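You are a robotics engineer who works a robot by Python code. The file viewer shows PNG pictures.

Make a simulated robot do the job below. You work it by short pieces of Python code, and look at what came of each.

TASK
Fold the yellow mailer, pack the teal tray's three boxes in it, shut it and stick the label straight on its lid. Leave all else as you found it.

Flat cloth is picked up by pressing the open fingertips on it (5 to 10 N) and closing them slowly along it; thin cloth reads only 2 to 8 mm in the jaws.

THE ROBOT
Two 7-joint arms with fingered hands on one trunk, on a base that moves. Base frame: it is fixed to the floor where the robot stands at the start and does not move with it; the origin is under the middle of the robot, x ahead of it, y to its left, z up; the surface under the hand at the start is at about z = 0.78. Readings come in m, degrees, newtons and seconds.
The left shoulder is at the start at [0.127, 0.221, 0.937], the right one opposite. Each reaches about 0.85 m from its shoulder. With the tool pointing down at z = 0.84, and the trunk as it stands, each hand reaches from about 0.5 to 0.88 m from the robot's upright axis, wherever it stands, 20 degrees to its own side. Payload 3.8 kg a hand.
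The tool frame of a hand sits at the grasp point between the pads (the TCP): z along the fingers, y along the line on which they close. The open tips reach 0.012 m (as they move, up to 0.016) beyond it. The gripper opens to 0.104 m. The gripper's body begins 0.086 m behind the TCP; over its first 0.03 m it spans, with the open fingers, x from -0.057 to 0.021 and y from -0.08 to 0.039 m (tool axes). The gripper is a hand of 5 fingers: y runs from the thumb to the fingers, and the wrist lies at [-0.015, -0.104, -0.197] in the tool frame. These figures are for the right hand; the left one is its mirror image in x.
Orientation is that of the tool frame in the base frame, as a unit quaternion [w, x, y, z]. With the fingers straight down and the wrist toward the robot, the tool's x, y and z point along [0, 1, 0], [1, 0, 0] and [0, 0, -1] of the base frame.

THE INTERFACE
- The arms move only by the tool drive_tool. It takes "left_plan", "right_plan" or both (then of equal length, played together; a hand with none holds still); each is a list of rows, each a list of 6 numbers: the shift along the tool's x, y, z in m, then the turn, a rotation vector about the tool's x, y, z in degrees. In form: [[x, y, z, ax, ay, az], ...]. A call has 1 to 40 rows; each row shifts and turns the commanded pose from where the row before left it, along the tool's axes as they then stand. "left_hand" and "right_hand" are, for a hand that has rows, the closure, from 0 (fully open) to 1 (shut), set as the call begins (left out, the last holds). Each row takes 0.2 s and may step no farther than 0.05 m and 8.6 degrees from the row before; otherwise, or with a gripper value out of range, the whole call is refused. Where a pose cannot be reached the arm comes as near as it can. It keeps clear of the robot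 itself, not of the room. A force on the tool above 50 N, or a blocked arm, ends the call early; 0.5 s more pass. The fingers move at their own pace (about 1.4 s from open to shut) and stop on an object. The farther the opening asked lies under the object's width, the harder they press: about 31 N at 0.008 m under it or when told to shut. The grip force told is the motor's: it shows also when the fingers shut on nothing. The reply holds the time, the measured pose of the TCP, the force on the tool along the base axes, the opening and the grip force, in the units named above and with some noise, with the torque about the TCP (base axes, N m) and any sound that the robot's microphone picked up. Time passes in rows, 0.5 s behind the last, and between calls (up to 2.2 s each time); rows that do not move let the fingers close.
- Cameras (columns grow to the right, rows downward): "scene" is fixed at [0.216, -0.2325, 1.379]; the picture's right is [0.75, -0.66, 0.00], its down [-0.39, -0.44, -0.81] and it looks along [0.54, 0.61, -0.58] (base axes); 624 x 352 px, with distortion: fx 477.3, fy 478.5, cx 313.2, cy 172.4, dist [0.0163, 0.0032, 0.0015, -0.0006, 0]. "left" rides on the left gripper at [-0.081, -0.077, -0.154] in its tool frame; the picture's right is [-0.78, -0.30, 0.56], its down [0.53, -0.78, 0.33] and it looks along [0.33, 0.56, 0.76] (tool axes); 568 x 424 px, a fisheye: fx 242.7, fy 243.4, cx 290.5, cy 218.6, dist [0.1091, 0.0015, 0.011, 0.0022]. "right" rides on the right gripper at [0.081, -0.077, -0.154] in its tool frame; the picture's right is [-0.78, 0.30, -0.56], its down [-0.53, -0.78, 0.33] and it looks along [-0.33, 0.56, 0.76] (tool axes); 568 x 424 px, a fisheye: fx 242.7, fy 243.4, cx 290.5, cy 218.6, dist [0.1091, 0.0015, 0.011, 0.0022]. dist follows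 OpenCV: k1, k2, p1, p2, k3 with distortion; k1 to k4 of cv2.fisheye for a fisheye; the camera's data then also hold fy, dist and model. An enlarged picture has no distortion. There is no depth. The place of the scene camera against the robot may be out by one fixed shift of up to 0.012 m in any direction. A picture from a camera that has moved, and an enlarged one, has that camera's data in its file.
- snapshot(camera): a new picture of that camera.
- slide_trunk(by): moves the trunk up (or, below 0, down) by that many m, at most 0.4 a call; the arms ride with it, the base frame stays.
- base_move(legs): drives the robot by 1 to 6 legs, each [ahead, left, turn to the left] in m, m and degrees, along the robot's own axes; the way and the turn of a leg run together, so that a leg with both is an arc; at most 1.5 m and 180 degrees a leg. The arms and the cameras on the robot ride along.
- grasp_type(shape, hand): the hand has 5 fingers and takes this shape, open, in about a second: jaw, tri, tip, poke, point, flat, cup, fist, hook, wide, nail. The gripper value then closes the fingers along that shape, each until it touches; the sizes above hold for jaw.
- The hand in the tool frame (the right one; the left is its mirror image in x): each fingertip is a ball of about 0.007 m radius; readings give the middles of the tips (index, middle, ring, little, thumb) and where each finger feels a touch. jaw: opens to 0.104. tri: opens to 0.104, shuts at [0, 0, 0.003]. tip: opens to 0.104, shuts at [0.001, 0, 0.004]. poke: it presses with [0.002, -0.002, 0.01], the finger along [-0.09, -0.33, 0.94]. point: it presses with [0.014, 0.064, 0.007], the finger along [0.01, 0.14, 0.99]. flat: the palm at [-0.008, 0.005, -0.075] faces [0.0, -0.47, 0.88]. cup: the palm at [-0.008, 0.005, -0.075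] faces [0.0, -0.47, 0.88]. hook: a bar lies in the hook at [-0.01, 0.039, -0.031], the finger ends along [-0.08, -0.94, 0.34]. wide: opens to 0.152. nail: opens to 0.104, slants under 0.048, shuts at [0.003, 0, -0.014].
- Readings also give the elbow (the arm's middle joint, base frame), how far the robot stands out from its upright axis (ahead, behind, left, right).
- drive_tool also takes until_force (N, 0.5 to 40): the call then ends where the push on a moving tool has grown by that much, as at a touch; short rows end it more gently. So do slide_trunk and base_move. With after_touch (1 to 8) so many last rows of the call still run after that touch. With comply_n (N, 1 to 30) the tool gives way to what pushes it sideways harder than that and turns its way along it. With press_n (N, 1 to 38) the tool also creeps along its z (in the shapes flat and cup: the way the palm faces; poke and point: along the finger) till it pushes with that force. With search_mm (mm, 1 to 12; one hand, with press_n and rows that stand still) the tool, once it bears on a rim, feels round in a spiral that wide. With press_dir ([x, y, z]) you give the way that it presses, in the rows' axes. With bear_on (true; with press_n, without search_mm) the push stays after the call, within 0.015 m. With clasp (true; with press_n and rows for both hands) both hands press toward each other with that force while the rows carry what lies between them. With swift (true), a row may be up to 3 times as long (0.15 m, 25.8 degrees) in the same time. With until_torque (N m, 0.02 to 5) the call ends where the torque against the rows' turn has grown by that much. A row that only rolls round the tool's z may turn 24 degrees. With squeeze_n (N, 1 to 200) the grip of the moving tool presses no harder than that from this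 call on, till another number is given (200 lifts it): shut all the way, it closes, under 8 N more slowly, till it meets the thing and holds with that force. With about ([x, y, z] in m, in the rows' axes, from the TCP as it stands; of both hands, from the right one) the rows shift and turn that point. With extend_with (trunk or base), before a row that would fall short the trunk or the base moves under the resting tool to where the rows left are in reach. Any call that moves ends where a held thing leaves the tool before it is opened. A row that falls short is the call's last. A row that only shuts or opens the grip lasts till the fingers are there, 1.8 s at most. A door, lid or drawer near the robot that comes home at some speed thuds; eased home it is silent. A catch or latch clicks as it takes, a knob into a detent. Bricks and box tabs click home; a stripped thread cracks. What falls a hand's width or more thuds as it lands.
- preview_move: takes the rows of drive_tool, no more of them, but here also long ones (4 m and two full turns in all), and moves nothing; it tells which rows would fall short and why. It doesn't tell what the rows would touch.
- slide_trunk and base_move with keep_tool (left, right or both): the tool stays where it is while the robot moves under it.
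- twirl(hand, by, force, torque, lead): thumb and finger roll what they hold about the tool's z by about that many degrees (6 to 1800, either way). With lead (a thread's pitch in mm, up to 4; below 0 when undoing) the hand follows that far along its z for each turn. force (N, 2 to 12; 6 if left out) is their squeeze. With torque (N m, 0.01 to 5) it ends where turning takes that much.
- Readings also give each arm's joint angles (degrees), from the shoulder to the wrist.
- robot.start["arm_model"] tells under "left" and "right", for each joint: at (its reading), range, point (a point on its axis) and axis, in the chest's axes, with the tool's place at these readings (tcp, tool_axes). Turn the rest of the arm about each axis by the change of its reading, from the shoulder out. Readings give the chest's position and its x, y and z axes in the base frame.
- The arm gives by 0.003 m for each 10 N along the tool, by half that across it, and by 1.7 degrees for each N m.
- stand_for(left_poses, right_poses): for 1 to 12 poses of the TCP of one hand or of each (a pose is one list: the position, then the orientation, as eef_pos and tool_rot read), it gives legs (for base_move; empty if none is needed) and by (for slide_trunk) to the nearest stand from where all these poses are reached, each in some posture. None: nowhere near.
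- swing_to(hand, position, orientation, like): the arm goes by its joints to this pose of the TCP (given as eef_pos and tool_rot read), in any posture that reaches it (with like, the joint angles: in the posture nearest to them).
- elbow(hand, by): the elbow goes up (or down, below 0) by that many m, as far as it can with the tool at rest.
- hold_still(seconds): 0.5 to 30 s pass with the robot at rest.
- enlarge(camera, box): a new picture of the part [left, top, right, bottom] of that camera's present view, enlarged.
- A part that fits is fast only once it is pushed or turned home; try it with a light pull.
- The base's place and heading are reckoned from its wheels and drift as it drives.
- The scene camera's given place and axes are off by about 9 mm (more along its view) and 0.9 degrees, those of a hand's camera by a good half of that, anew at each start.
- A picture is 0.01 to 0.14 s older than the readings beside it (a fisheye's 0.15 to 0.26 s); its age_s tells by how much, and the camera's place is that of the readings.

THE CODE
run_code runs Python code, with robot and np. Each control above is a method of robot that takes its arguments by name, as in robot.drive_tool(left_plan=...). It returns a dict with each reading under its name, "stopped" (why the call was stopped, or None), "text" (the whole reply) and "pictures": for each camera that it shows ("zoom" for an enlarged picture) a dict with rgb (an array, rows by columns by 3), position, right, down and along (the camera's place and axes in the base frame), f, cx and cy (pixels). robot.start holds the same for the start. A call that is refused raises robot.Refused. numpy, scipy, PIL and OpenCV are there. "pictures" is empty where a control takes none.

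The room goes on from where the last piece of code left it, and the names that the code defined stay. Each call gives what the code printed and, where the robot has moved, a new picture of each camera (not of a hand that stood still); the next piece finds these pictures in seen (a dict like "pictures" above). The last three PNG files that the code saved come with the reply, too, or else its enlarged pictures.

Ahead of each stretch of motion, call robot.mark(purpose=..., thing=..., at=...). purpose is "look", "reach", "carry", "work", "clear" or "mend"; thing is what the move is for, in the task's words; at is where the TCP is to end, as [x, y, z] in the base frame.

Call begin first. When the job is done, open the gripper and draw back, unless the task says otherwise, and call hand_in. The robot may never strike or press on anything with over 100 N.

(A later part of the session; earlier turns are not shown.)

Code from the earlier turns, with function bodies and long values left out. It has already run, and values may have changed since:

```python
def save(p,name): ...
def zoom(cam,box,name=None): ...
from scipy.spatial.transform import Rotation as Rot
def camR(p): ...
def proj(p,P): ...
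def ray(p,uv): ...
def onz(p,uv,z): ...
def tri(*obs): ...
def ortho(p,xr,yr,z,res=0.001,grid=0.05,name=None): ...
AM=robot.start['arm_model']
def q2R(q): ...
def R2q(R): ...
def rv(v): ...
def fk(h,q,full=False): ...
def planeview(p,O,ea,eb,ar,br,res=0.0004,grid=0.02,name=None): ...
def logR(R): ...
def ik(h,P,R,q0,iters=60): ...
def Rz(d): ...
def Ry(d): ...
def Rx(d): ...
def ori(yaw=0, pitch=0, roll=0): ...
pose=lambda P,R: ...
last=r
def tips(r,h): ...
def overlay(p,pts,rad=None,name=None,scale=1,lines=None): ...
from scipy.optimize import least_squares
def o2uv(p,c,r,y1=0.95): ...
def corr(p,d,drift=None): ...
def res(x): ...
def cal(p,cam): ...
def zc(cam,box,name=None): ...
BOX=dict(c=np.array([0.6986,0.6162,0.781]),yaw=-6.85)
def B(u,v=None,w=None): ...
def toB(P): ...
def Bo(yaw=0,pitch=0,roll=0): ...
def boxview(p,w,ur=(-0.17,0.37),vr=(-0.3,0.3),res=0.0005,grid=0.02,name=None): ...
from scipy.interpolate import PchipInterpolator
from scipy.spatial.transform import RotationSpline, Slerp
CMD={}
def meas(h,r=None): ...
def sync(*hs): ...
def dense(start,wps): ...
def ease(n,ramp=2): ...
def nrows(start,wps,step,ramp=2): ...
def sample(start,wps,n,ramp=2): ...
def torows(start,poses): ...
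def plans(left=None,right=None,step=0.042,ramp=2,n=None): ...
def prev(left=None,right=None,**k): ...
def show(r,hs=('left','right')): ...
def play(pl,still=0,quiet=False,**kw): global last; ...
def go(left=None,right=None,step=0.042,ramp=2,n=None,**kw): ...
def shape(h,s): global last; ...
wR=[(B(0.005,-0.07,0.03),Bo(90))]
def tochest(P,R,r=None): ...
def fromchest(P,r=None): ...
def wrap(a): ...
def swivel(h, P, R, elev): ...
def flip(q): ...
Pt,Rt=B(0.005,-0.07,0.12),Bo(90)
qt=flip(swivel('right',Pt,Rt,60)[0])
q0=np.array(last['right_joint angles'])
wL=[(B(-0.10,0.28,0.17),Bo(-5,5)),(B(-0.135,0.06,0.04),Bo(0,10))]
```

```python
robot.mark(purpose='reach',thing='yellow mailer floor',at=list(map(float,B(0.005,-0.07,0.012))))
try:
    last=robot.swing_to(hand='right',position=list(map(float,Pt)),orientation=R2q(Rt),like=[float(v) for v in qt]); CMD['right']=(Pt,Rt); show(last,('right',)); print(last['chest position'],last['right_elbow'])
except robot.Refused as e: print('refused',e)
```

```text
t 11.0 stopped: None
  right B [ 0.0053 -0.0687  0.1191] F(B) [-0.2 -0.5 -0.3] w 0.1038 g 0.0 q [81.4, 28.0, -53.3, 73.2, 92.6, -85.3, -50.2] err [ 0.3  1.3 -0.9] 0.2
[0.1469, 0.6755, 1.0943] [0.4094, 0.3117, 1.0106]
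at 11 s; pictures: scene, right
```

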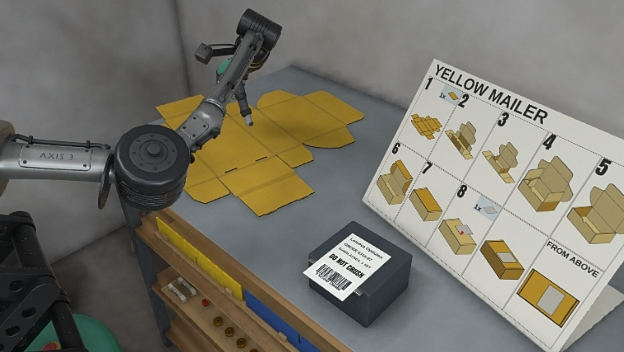

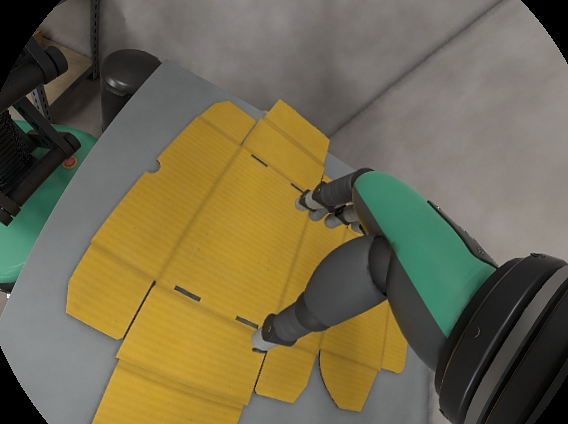

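```python
V2r=cal(seen['right'],'right'); V2rz=zc('right',[60,90,400,424])
robot.mark(purpose='reach',thing='front wall of the yellow mailer',at=list(map(float,B(-0.135,0.06,0.04))))
shape('left','nail')
r=go(left=wL,right=[(B(0.005,-0.07,0.022),Bo(90))],left_hand=0.6)
print(r['left_fingertips'])
boxview(V2rz,0.003,ur=(-0.17,0.2),name='z1.png')
```

```text
left nail [[0.0001, 0.0558, 0.0029], [0.0089, -0.0025, -0.0423], [0.0247, -0.0082, -0.0496], [0.0366, -0.0084, -0.0547], [0.0002, -0.0589, 0.0021]] 0.1015
t 15.8 stopped: None
  > left joints allow a turn about the tool's z of: [60.0, -10.0]
  > right joints allow a turn about the tool's z of: [210.0, -50.0]
  left B [-0.1368  0.0608  0.0391] F(B) [0.8 0.4 0.8] w 0.0424 g 0.0 q [-57.5, 146.3, 53.7, 134.5, 35.9, -74.2, 115.6] err [-1.8  0.8 -0.9] 0.1
  right B [ 0.0051 -0.068   0.0218] F(B) [0.1 0.4 0.2] w 0.1038 g 0.1 q [72.8, 27.5, -55.3, 70.9, 89.2, -77.7, -56.9] err [ 0.1  2.  -0.2] 0.2
[[-0.0011, 0.0279, -0.0149], [0.009, -0.0041, -0.0465], [0.0251, -0.0069, -0.0555], [0.0369, -0.0078, -0.0624], [-0.0008, -0.0292, -0.0144]]
at 16 s; pictures: scene, right, left, z1.png
```

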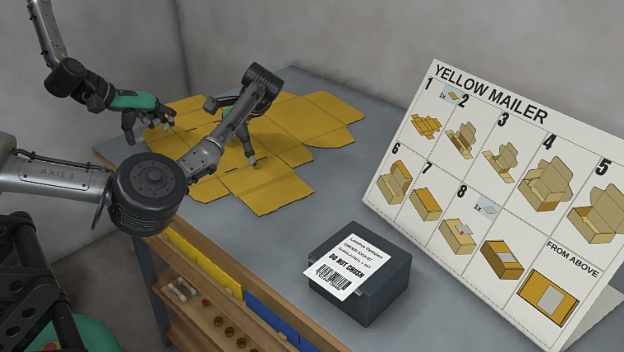

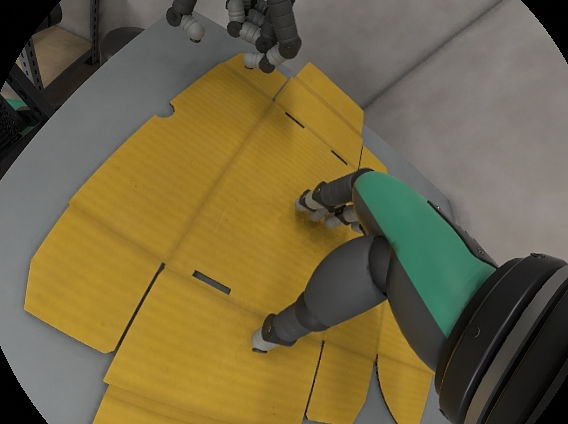

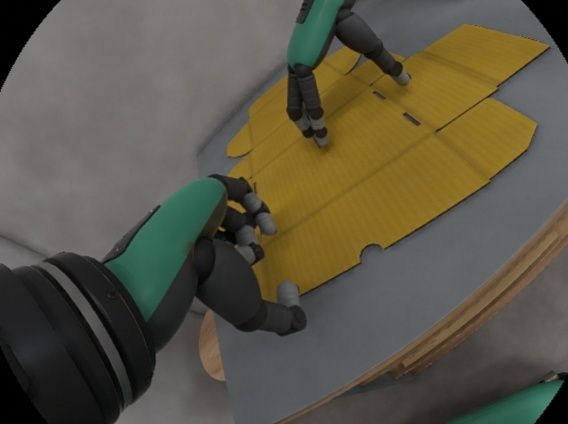

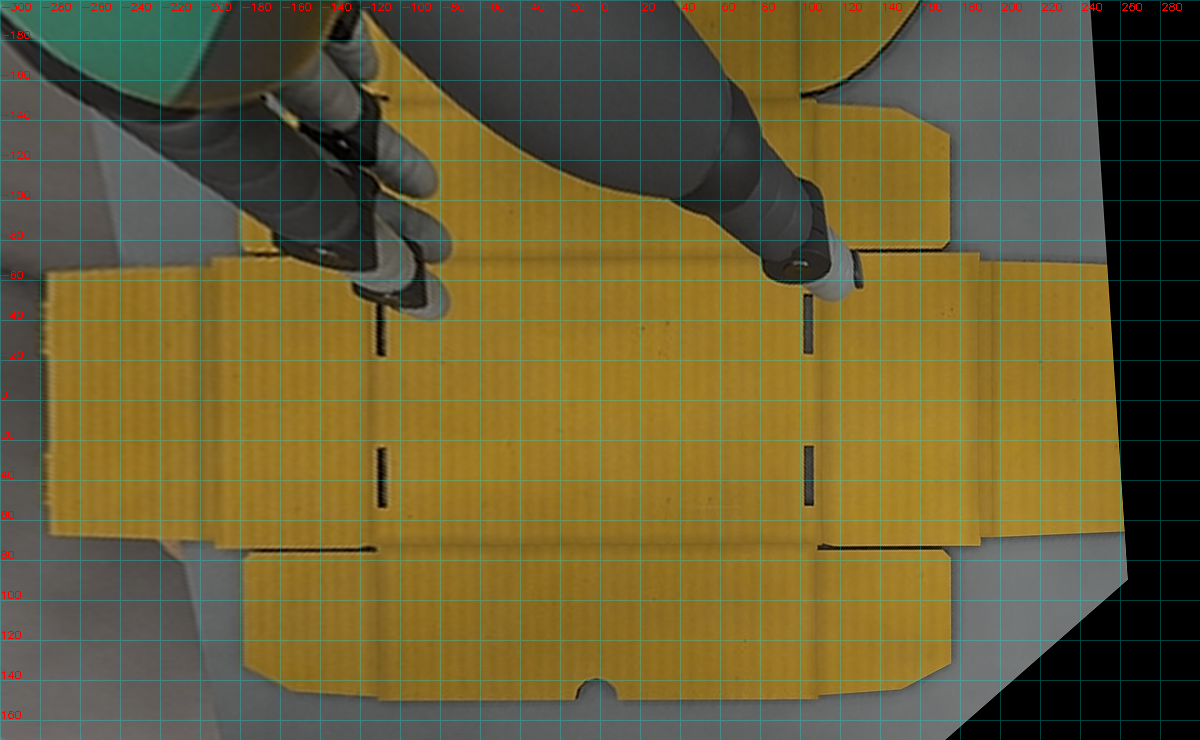

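```python
a=zc('right',[155,0,315,90],'z1.png'); b=zc('left',[225,190,345,345],'z2.png')
T=tips(last,'left'); print([toB(t) for t in T]); print(last['left_elbow'],toB(last['left_elbow']))
Rb=Rz(BOX['yaw'])
planeview(a,B(0,0.0608,0),Rb[:,0],-Rb[:,2],(-0.2,-0.07),(-0.11,-0.01),0.00015,0.01,'z3.png')
```

```text
[array([-0.1119,  0.0597,  0.0586]), array([-0.1489,  0.0699,  0.0842]), array([-0.1532,  0.0861,  0.0925]), array([-0.1553,  0.0979,  0.0991]), array([-0.1681,  0.0601,  0.0482])]
[0.4642, 1.0104, 1.1591] [-0.2797  0.3634  0.3781]
at 16 s; pictures: z1.png, z2.png, z3.png
```

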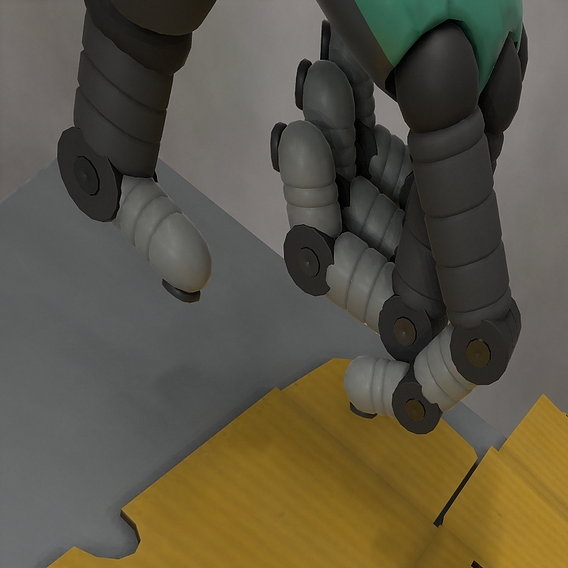

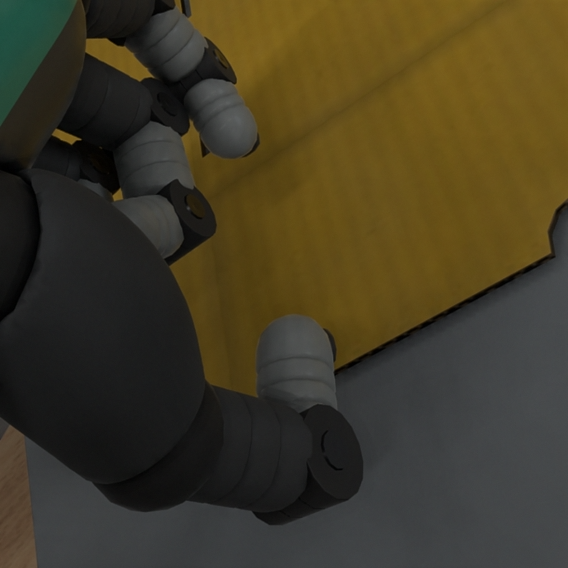

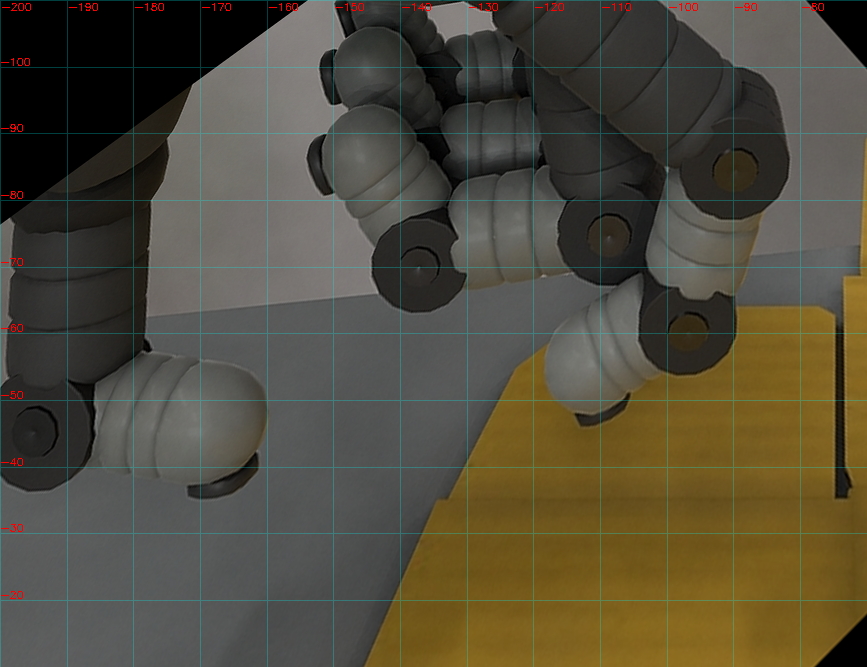

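```python
robot.mark(purpose='work',thing='hold the yellow mailer floor down',at=list(map(float,B(0.005,-0.07,0.012))))
r=go(right=[(B(0.005,-0.07,0.004),Bo(90))],n=3,ramp=0,until_force=3)
print([toB(t) for t in tips(r,'right')])
r=play({'right':[]},still=6,press_n=16,bear_on=True)
print([toB(t) for t in tips(r,'right')])
def at(pt_tool,PB,R): return (B(*PB)-R@np.array(pt_tool),R)
th=np.array([0,-0.033,-0.012])
w=[at(th,(-0.160,0.06,0.01),Bo(0,2))]+[at(th,(-0.0715-0.07*np.cos(np.radians(a)),0.06,0.003+0.07*np.sin(np.radians(a))),Bo(0,2)) for a in (15,35,55,75,95,115)]
prev(w,step=0.02)
```

```text
t 17.1 stopped: stopped in row 3 (right hand): the force on the tool changed by as much as was asked; the commanded pose now lies on the row's line, as far along as the tool got
  > right_touch: [-, [-0.0066, 0.0623, 0.0119], -, -, -]
  > right joints allow a turn about the tool's z of: [210.0, -50.0]
  > stopped in row 3 (right hand): the force on the tool changed by as much as was asked; the commanded pose now lies on the row's line, as far along as the tool got
  right B [ 0.0059 -0.0695  0.0137] F(B) [-0.8 -0.2  0. ] w 0.1038 g 0.0 q [72.0, 27.2, -55.2, 70.0, 89.0, -77.1, -57.9] err [0. 0. 0.] 0.0
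[array([ 0.0001, -0.0111,  0.011 ]), array([ 0.0174, -0.0103,  0.0093]), array([ 0.0346, -0.0105,  0.0144]), array([ 0.0498, -0.0124,  0.032 ]), array([ 0.0054, -0.1277,  0.0118])]
t 18.8 stopped: None
  > left_mean force: [-0.28, 0.1, 0.01]
  > right_mean force: [-0.49, -2.14, 12.56]
  > right_touch: [-, [-0.0075, 0.0612, 0.0126], -, -, [0.0001, -0.0609, 0.0079]]
  > right joints allow a turn about the tool's z of: [150.0, -50.0]
  right B [ 0.0069 -0.0701  0.0109] F(B) [-0.9 -3.5 15.7] w 0.0981 g 0.0 q [70.9, 27.4, -54.3, 70.0, 89.6, -76.1, -59.2] err [0. 0. 0.] 0.0
[array([ 0.0011, -0.0116,  0.0099]), array([ 0.0184, -0.0108,  0.0084]), array([ 0.0356, -0.0112,  0.0137]), array([ 0.0506, -0.0135,  0.0314]), array([ 0.0072, -0.1301,  0.0079])]
13 rows: every row is in reach
left fingertips at the last pose, as now bent (base frame): [[0.723, 0.673, 0.85], [0.691, 0.687, 0.882], [0.69, 0.704, 0.89], [0.69, 0.715, 0.897], [0.666, 0.68, 0.849]]
at 19 s; pictures: scene, right
```

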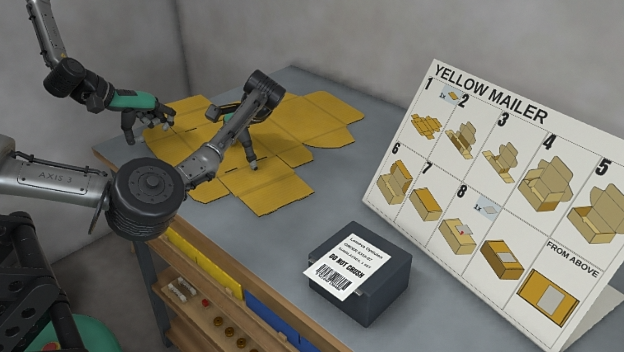

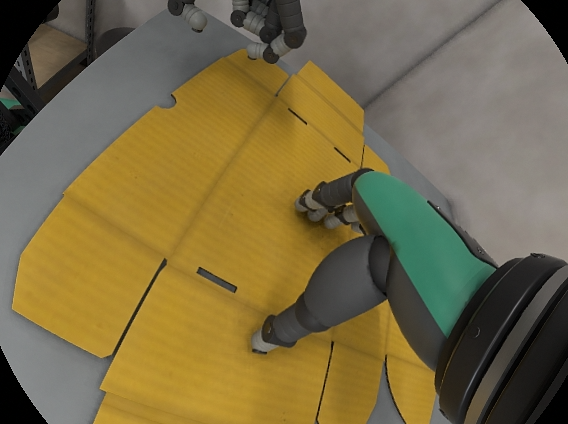

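```python
BOX['c'][2]=0.779; BOX['c'][:2]=B(0,0.001,0)[:2]
robot.mark(purpose='reach',thing='front wall of the yellow mailer',at=list(map(float,B(-0.128,0.06,0.0))))
r=go(left=[at(th,(-0.163,0.06,0.017),Bo(0,3))],step=0.015,left_hand=0.5,still=1)
print(r['left_fingertips']); print([toB(t) for t in tips(r,'left')])
def side(name='z1.png',ur=(-0.2,-0.05),wr=(-0.02,0.09),v=0.06,box=[130,0,330,150],res=0.00015):
    a=zc('right',box); Rb=Rz(BOX['yaw']); planeview(a,B(0,v,0),Rb[:,0],-Rb[:,2],ur,(-wr[1],-wr[0]),res,0.01,name); return a
a=side()
```

```text
t 20.9 stopped: None
  > right_touch: [-, [-0.008, 0.0614, 0.012], -, -, [-0.0002, -0.06, 0.0079]]
  > left joints allow a turn about the tool's z of: [60.0, 0.0]
  left B [-0.1314  0.0597  0.0056] F(B) [ 0.1 -0.2 -0.9] w 0.0524 g 0.1 q [-62.2, 146.8, 53.5, 127.8, 39.5, -68.2, 111.0] err [-2.  -0.3 -1.1] 0.2
[[0.0001, 0.0326, -0.0114], [0.009, -0.0041, -0.0465], [0.0251, -0.0069, -0.0555], [0.0369, -0.0078, -0.0624], [-0.0007, -0.034, -0.0125]]
[array([-0.0995,  0.0598,  0.0188]), array([-0.1381,  0.0687,  0.0518]), array([-0.1414,  0.0848,  0.0606]), array([-0.1427,  0.0966,  0.0674]), array([-0.166 ,  0.0589,  0.0162])]
at 21 s; pictures: scene, left, z1.png
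```

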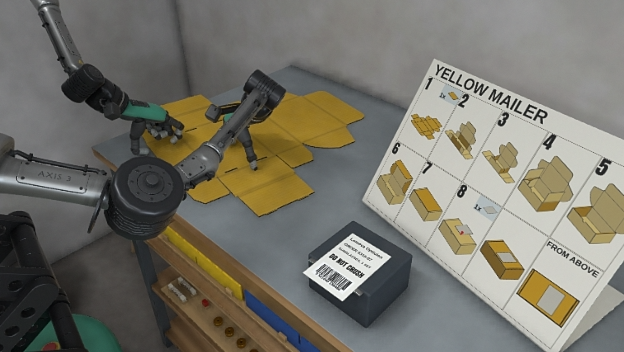

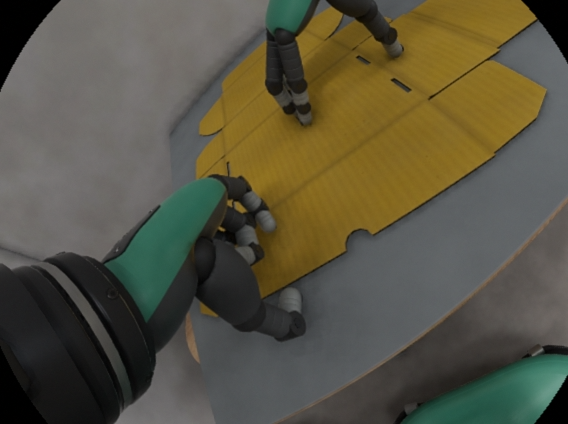

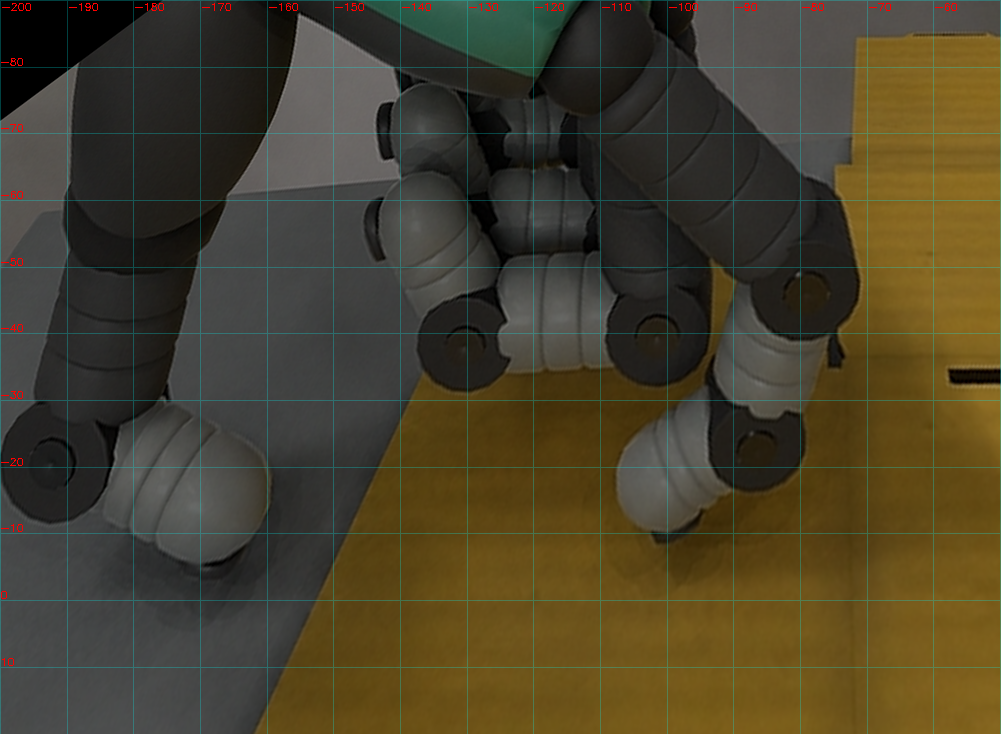

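```python
robot.mark(purpose='work',thing='front wall of the yellow mailer',at=list(map(float,B(-0.11,0.06,0.0))))
def rel(h,du=0,dv=0,dw=0,R=None):
    P,R_=CMD[h]; return (P+Rz(BOX['yaw'])@np.array([du,dv,dw]),R_ if R is None else R)
def tb(h,i=None,r=None):
    T=np.array([toB(t) for t in tips(r or last,h)]); return T if i is None else T[i]
r=go(left=[rel('left',0.003,0,-0.012)],n=4,ramp=0,until_force=2); print(tb('left',[0,4]))
r=go(left=[rel('left',0.016,0,0)],n=8,ramp=0,press_n=2.5,until_force=6); print(tb('left',[0,4]))
a=side()
```

```text
t 22.9 stopped: stopped in row 4 (left hand): the force on the tool changed by as much as was asked; the commanded pose now lies on the row's line, as far along as the tool got
  > left_touch: [-, -, -, -, [0.0034, -0.0292, -0.0029]]
  > right_touch: [-, [-0.008, 0.0617, 0.0124], -, -, [0.0026, -0.0625, 0.0083]]
  > left joints allow a turn about the tool's z of: [60.0, 0.0]
  > stopped in row 4 (left hand): the force on the tool changed by as much as was asked; the commanded pose now lies on the row's line, as far along as the tool got
  left B [-0.1302  0.0599 -0.0008] F(B) [-0.4  0.6  1.5] w 0.0521 g 0.0 q [-62.7, 146.7, 53.9, 127.4, 39.2, -68.3, 110.7] err [0. 0. 0.] 0.0
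[[-0.0983  0.0601  0.0124]
 [-0.1651  0.0595  0.0095]]
t 25.3 stopped: stopped in row 8 (left hand): the force on the tool changed by as much as was asked; the commanded pose now lies on the row's line, as far along as the tool got
  > left_touch: [-, -, -, -, [-0.0006, -0.0305, -0.0056]]
  > right_touch: [-, [-0.0081, 0.0616, 0.0113], -, -, [0.0026, -0.0619, 0.0081]]
  > left joints allow a turn about the tool's z of: [50.0, 0.0]
  > stopped in row 8 (left hand): the force on the tool changed by as much as was asked; the commanded pose now lies on the row's line, as far along as the tool got
  left B [-0.1182  0.0608  0.0002] F(B) [-2.6  2.2  1.9] w 0.0524 g 0.1 q [-62.4, 146.9, 54.0, 125.3, 40.4, -66.6, 109.0] err [0. 0. 0.] 0.0
[[-0.0863  0.0609  0.0133]
 [-0.1541  0.0602  0.0095]]
at 26 s; pictures: scene, right, left, z1.png
```

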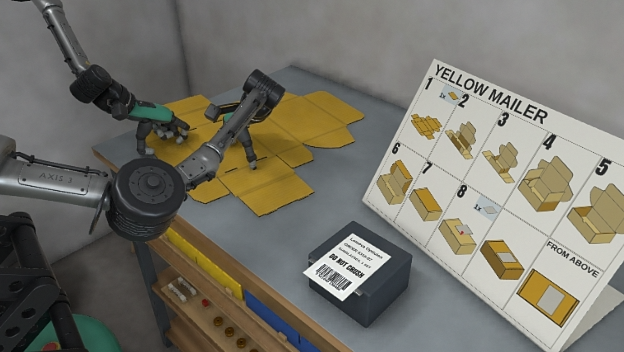

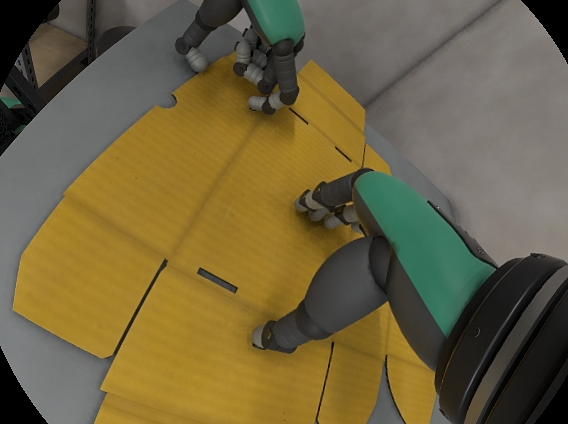

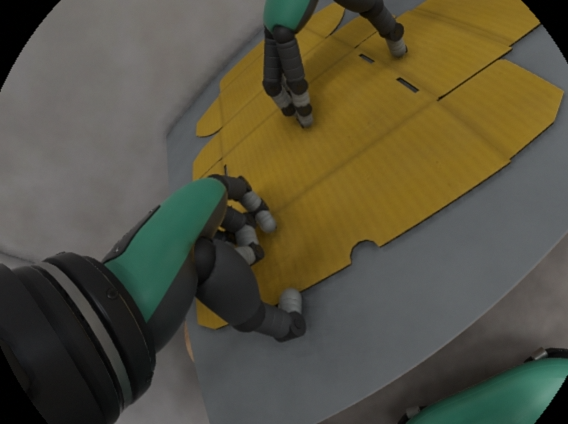

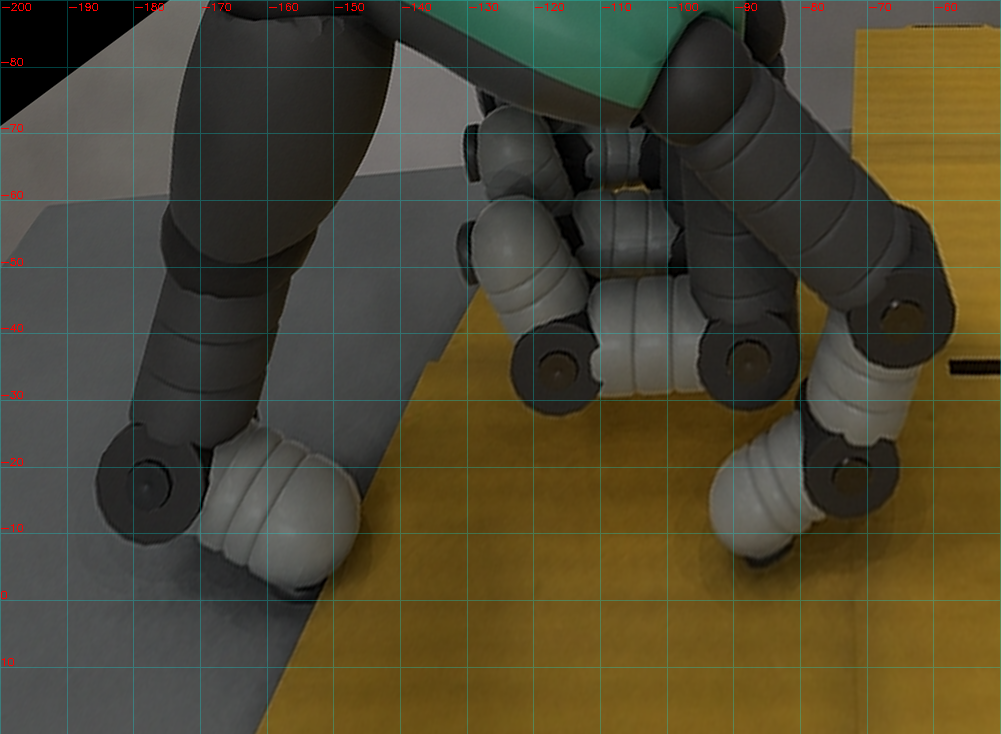

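```python
P0,Rn=CMD['left']
def off(P,du,dv,dw): return P+Rz(BOX['yaw'])@np.array([du,dv,dw])
poses=[(off(P0,0.0012,0,0),Rn)]+[(off(P0,0.0015+0.0775*(1-np.cos(np.radians(a)))+0.00008*a,0,0.0775*np.sin(np.radians(a))),Rn) for a in (1.5,3,5,8,11,14)]
r=play({'left':poses},still=2); print(tb('left',[0,4]))
a=side()
```

```text
t 29.9 stopped: None
  > left_mean force: [0.17, -0.24, -0.2]
  > right_mean force: [-0.29, -2.06, 15.88]
  > right_touch: [-, [-0.008, 0.0631, 0.0117], -, -, [0.0025, -0.0624, 0.008]]
  > left joints allow a turn about the tool's z of: [50.0, -10.0]
  left B [-0.1125  0.0607  0.018 ] F(B) [-0.2 -0.6  0.9] w 0.0516 g 0.1 q [-60.1, 146.2, 55.2, 125.6, 43.5, -66.5, 107.0] err [ 0.8 -0.1 -0.9] 0.1
[[-0.0805  0.0608  0.0311]
 [-0.1473  0.0609  0.0282]]
at 30 s; pictures: scene, left, z1.png
```

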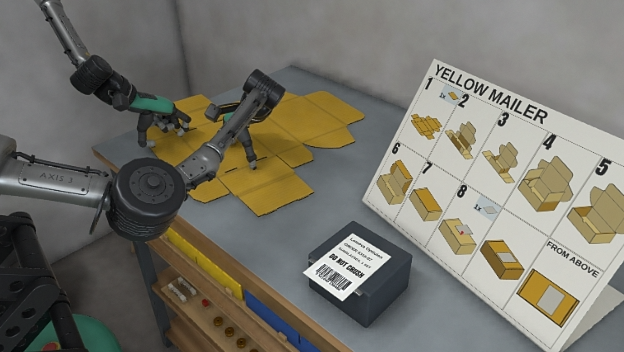

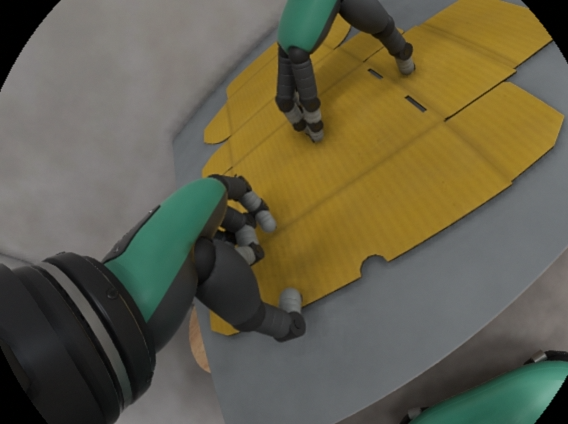

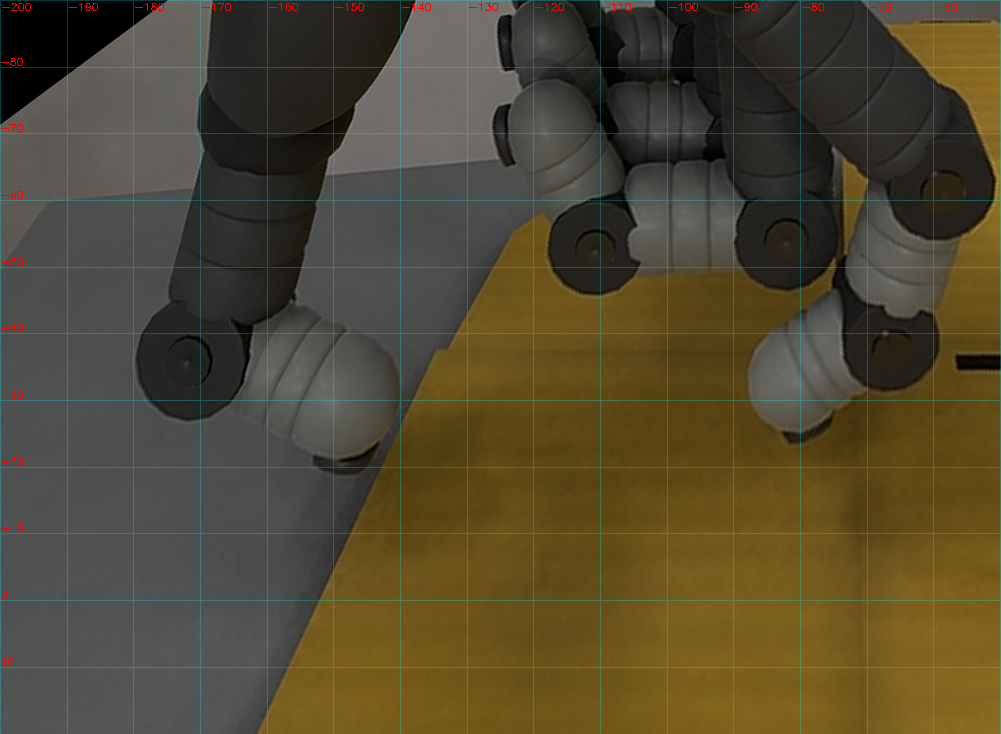

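```python
Pold=cal(r['pictures']['left'],'left') if 'left' in r['pictures'] else None
a=zc('right',[0,30,330,380]); boxview(a,0.003,ur=(-0.17,-0.03),vr=(-0.2,0.2),res=0.00033,grid=0.01,name='z1.png')
b=zc('left',[270,130,568,340]); boxview(b,0.003,ur=(-0.17,-0.03),vr=(-0.2,0.2),res=0.00033,grid=0.01,name='z2.png')
b=zc('left',[270,220,400,330],'z3.png'); print(toB(a['position']),toB(b['position']))
```

```text
[-0.0755 -0.15    0.1641] [-0.2067 -0.0274  0.174 ]
at 33 s; pictures: z1.png, z2.png, z3.png
```

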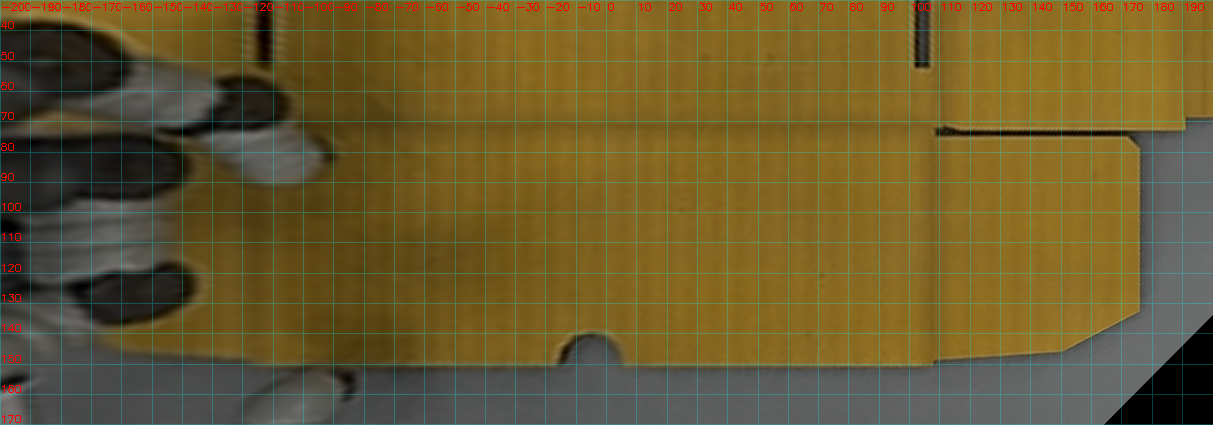

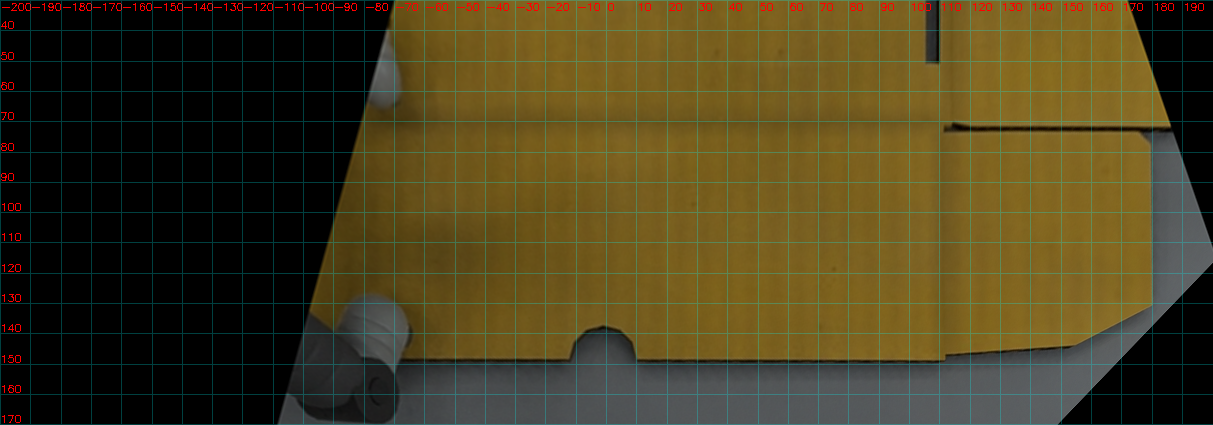

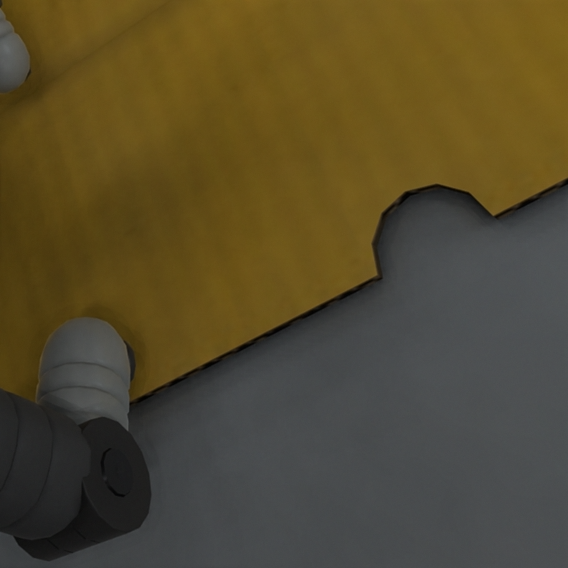

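```python
robot.mark(purpose='work',thing='front wall of the yellow mailer',at=list(map(float,B(-0.10,0.045,0.03))))
r=play({'right':[]},still=4,press_n=25,bear_on=True)
th=np.array(last['left_fingertips'][4])
r=go(left=[at(th,(-0.158,0.052,0.022),Bo(0,3)),at(th,(-0.162,0.046,0.0115),Bo(0,3))],step=0.008,ramp=1); print(tb('left',[0,4]))
r=go(left=[rel('left',0.012,0,0)],n=6,ramp=0,until_force=5); print(tb('left',[0,4]))
a=side(v=0.046)
```

```text
t 34.6 stopped: None
  > left_mean force: [0.26, 0.0, -0.14]
  > right_mean force: [0.81, 0.87, 21.56]
  > right_touch: [-, [-0.0081, 0.0614, 0.0111], -, -, [0.0038, -0.0631, 0.0082]]
  > right joints allow a turn about the tool's z of: [150.0, -50.0]
  right B [ 0.0074 -0.068   0.0131] F(B) [ 0.2  1.6 24.4] w 0.0943 g 0.0 q [71.2, 27.2, -54.4, 70.1, 89.2, -76.0, -58.9] err [0. 0. 0.] 0.0
t 36.4 stopped: None
  > left hand out of reach, approached as far as the arm can: row 5 (row 5: joint 1, 2 at its end (1 is at the shoulder); short by 0.004 m and 0.0 degrees)
  > right_touch: [-, [-0.0083, 0.0625, 0.0121], -, -, [0.0041, -0.0635, 0.008]]
  > left joints allow a turn about the tool's z of: [60.0, 0.0]
  left B [-0.1259  0.0485  0.0031] F(B) [ 0.1 -0.6 -0.4] w 0.0516 g 0.0 q [-66.3, 147.1, 58.4, 125.8, 39.9, -70.8, 108.1] err [1.3 2.7 1.9] 0.1
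[[-0.094   0.0486  0.0162]
 [-0.1607  0.0488  0.0133]]
t 38.3 stopped: None
  > right_touch: [-, [-0.0085, 0.0611, 0.0113], -, -, [0.0042, -0.0622, 0.0077]]
  > left joints allow a turn about the tool's z of: [60.0, 0.0]
  left B [-0.1158  0.0482  0.0046] F(B) [ 0.2 -0.4  0.5] w 0.0516 g 0.0 q [-66.2, 147.0, 58.5, 123.8, 40.7, -68.9, 106.7] err [-0.6  2.4  3.4] 0.3
[[-0.0838  0.0485  0.0177]
 [-0.1506  0.0484  0.0149]]
at 39 s; pictures: scene, left, z1.png
```

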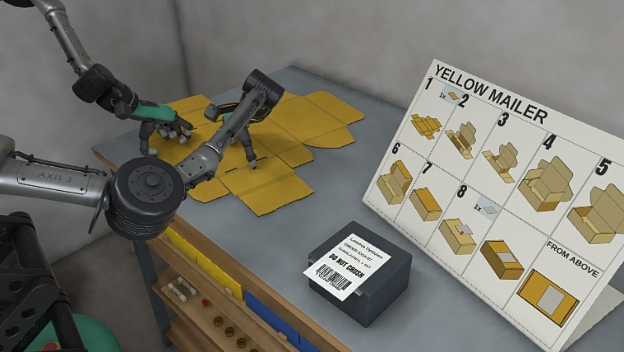

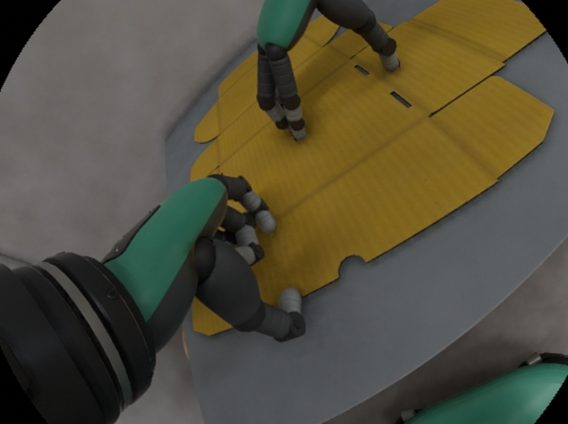

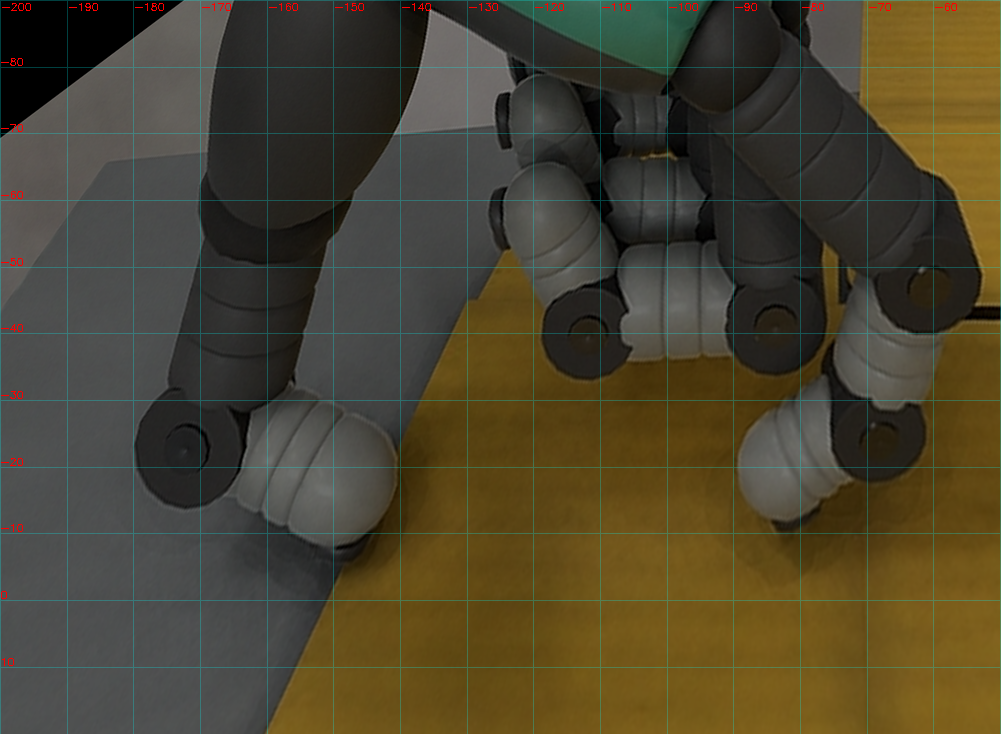

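```python
Pt,Rt=at(th,(-0.165,0.05,0.075),Bo(0,3))
qt=flip(swivel('left',Pt,Rt,55)[0]); print(qt)
Pc,Rc=tochest(Pt,Rt); q0=ik('left',Pc,Rc,last['left_joint angles'])[0]; print(q0)
for s in np.linspace(0,1,9):
    p,r_,pts,ax=fk('left',q0+(qt-q0)*s,True); print(round(s,2),toB(fromchest(p)),toB(fromchest(pts[5])),toB(fromchest(pts[3])))
print(last['right_fingertips'],tb('right'))
```

```text
[  57.2722   33.6597  -58.53    129.7131   22.1446 -101.0792   66.0418]
[-52.6468 147.      57.3087 129.6999  51.9623 -68.5293 106.904 ]
0.0 [-0.13    0.0501  0.0648] [-0.2446  0.0651  0.2564] [-0.2836  0.3576  0.4026]
0.12 [-0.0748  0.2065  0.1023] [-0.2093  0.159   0.2747] [-0.3459  0.4187  0.4242]
0.25 [-0.0789  0.3353  0.1252] [-0.2048  0.2447  0.2864] [-0.4133  0.4663  0.4124]
0.38 [-0.1111  0.4119  0.1132] [-0.217   0.3045  0.2783] [-0.4687  0.4967  0.3688]
0.5 [-0.138   0.4247  0.0736] [-0.2276  0.3257  0.2531] [-0.4978  0.5072  0.3033]
0.62 [-0.1428  0.3768  0.0315] [-0.2264  0.3039  0.2258] [-0.4932  0.4969  0.2318]
0.75 [-0.1305  0.2832  0.0122] [-0.2179  0.2438  0.2144] [-0.4564  0.4669  0.1718]
0.88 [-0.1202  0.1664  0.0261] [-0.2181  0.1582  0.227 ] [-0.3972  0.4197  0.1377]
1.0 [-0.1302  0.0498  0.0647] [-0.2448  0.0648  0.2563] [-0.3311  0.3592  0.1366]
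[[0.0061, 0.0584, 0.0026], [-0.0107, 0.0594, 0.0039], [-0.0284, 0.0591, -0.0008], [-0.0436, 0.0573, -0.0184], [-0.0005, -0.0564, 0.0009]] [[ 0.0001 -0.0104  0.012 ]
 [ 0.0169 -0.0094  0.0109]
 [ 0.0346 -0.0099  0.0159]
 [ 0.0495 -0.0121  0.0336]
 [ 0.0064 -0.1252  0.0111]]
at 39 s; pictures: none, as the robot has not moved
```

```python
robot.mark(purpose='mend',thing='left arm posture for the front wall',at=list(map(float,B(-0.13,0.05,0.08))))
sync('left')
r=go(left=[at(th,(-0.15,0.09,0.11),Bo(0,3))],step=0.035,ramp=1)
Pt,Rt=at(th,(-0.165,0.05,0.095),Bo(0,3)); qt=flip(swivel('left',Pt,Rt,55)[0])
try:
    last=robot.swing_to(hand='left',position=list(map(float,Pt)),orientation=R2q(Rt),like=[float(v) for v in qt]); CMD['left']=(Pt,Rt); show(last); print(last['chest position'],last['left_elbow'])
except robot.Refused as e: print('refused',e)
```

```text
t 40.8 stopped: None
  > right_touch: [-, [-0.0084, 0.0623, 0.0109], -, -, [0.0049, -0.0634, 0.0079]]
  > left joints allow a turn about the tool's z of: [140.0, -40.0]
  left B [-0.1127  0.0904  0.1013] F(B) [ 0.2  0.4 -0.2] w 0.0516 g 0.1 q [-51.6, 134.6, 62.6, 131.0, 56.3, -69.2, 93.4] err [2.5 0.6 1.6] 0.3
t 45.0 stopped: None
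  > right_touch: [-, [-0.0086, 0.0615, 0.0113], -, -, [0.0034, -0.0633, 0.0075]]
  left B [-0.1292  0.0503  0.0845] F(B) [-0.6 -0.1  0.1] w 0.0516 g 0.1 q [57.9, 31.7, -55.3, 130.4, 23.3, -104.6, 64.1] err [ 1.   0.5 -0.2] 0.1
  right B [ 0.006  -0.0687  0.013 ] F(B) [-0.6 -1.9 25. ] w 0.0937 g 0.0 q [71.2, 27.2, -54.2, 70.0, 89.3, -76.2, -59.1] err [-1.4 -0.7 -0.1] 0.2
[0.1452, 0.6767, 1.093] [0.4191, 1.0024, 0.9117]
at 45 s; pictures: scene, left
```

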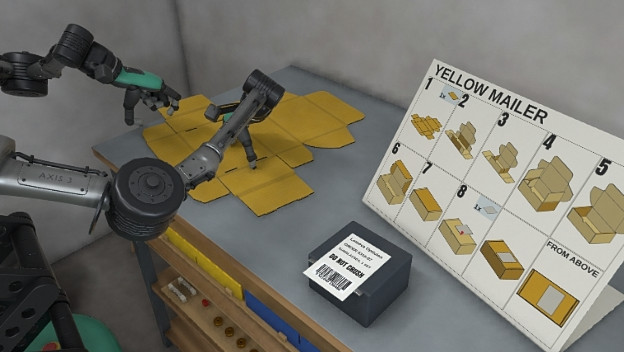

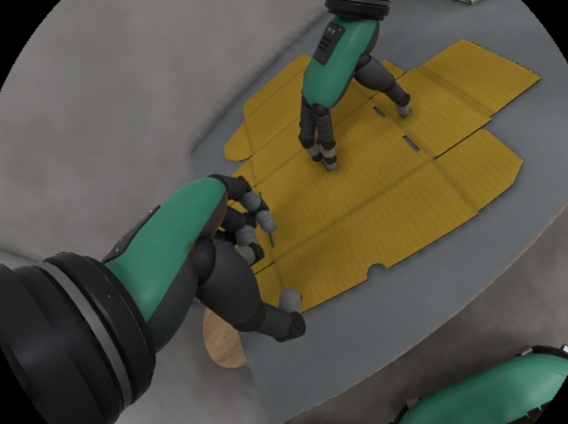

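```python
robot.mark(purpose='reach',thing='front wall of the yellow mailer',at=list(map(float,B(-0.12,0.05,0.0))))
r=go(left=[at(th,(-0.164,0.05,0.0105),Bo(0,3))],step=0.025); print(tb('left',[0,4]))
r=go(left=[rel('left',0.013,0,0.0102-tb('left',4)[2])],n=5,ramp=0,until_force=5); print(tb('left',[0,4]))
a=side(v=0.05)
```

```text
t 47.1 stopped: None
  > right_touch: [-, [-0.0083, 0.0623, 0.0108], -, -, [0.0039, -0.062, 0.0083]]
  > left joints allow a turn about the tool's z of: [240.0, -30.0]
  left B [-0.1287  0.0495 -0.0009] F(B) [ 0.2 -0.6  0.6] w 0.0516 g 0.0 q [50.3, 35.1, -62.3, 125.9, 14.0, -92.5, 66.9] err [ 0.5 -0.3 -1.1] 0.1
[[-0.0968  0.0496  0.0122]
 [-0.1635  0.0497  0.0094]]
t 48.8 stopped: None
  > left_touch: [-, -, -, -, [0.0022, -0.0321, -0.0039]]
  > right_touch: [-, [-0.008, 0.0627, 0.0112], -, -, [0.004, -0.0628, 0.0079]]
  > left joints allow a turn about the tool's z of: [240.0, -30.0]
  left B [-0.1149  0.0503  0.0024] F(B) [-3.9  0.4 -0.1] w 0.0518 g 0.1 q [51.1, 34.3, -61.5, 123.7, 15.0, -91.5, 65.7] err [1.3 0.5 1.4] 0.1
[[-0.083   0.0503  0.0155]
 [-0.1504  0.0496  0.0128]]
at 49 s; pictures: scene, left, z1.png
```

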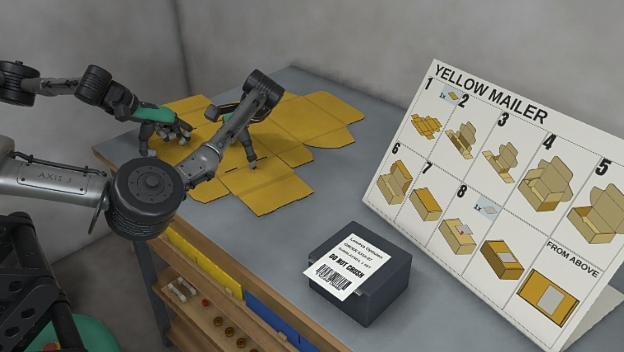

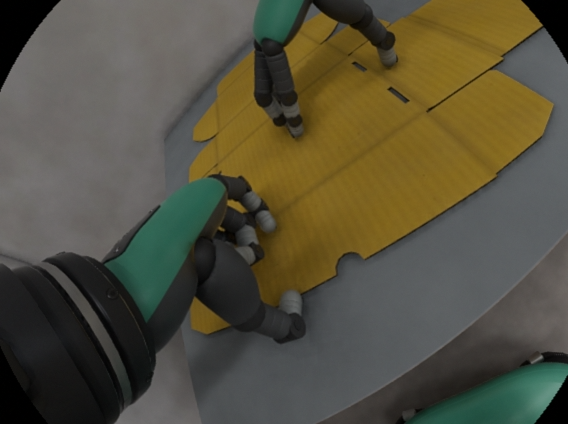

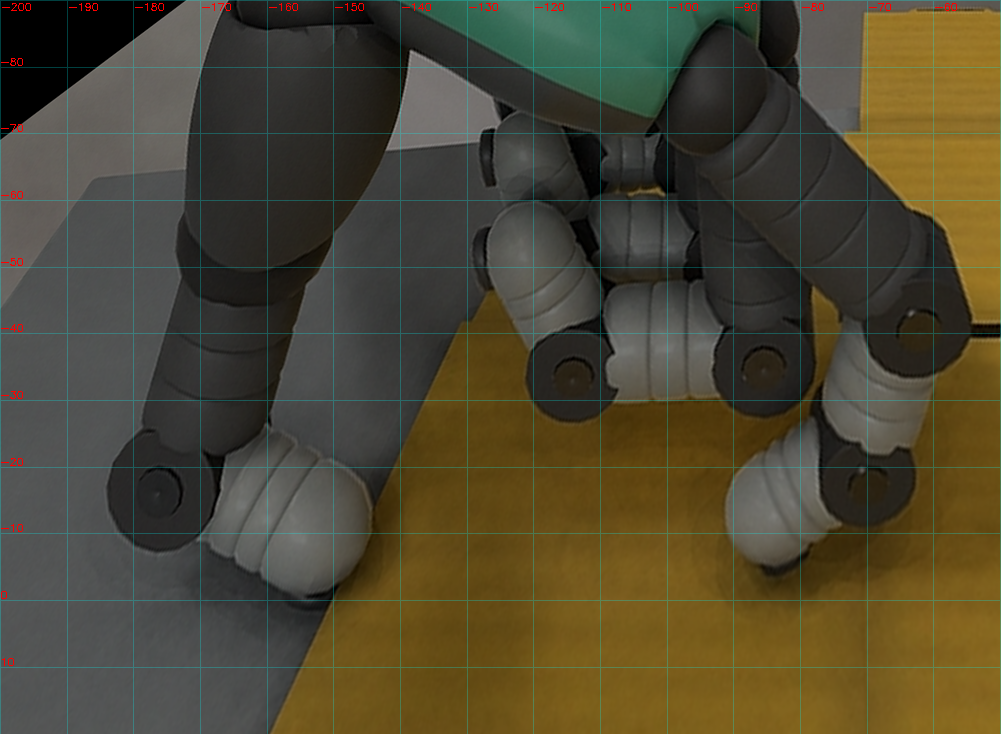

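```python
robot.mark(purpose='work',thing='front wall of the yellow mailer',at=list(map(float,B(-0.11,0.05,0.025))))
P0,Rn=CMD['left']
poses=[(P0,Rn)]*2+[(off(P0,0.0775*(1-np.cos(np.radians(a))),0,0.0775*np.sin(np.radians(a))),Rn) for a in (1,2.5,4.5,7,9.5,12)]
r=play({'left':poses},press_n=7,press_dir=[0,1,0]); print(tb('left',[0,4]))
a=side(v=0.05)
```

```text
t 51.6 stopped: None
  > right_touch: [-, [-0.0082, 0.0622, 0.0113], -, -, [0.0048, -0.0636, 0.0077]]
  > left joints allow a turn about the tool's z of: [240.0, -30.0]
  left B [-0.1131  0.0488  0.0161] F(B) [ 0.  -1.1  0.1] w 0.0508 g 0.0 q [52.4, 33.8, -60.1, 124.4, 16.5, -93.4, 64.9] err [0. 0. 0.] 0.0
[[-0.0812  0.0489  0.0293]
 [-0.145   0.0465  0.0268]]
at 52 s; pictures: scene, left, z1.png
```

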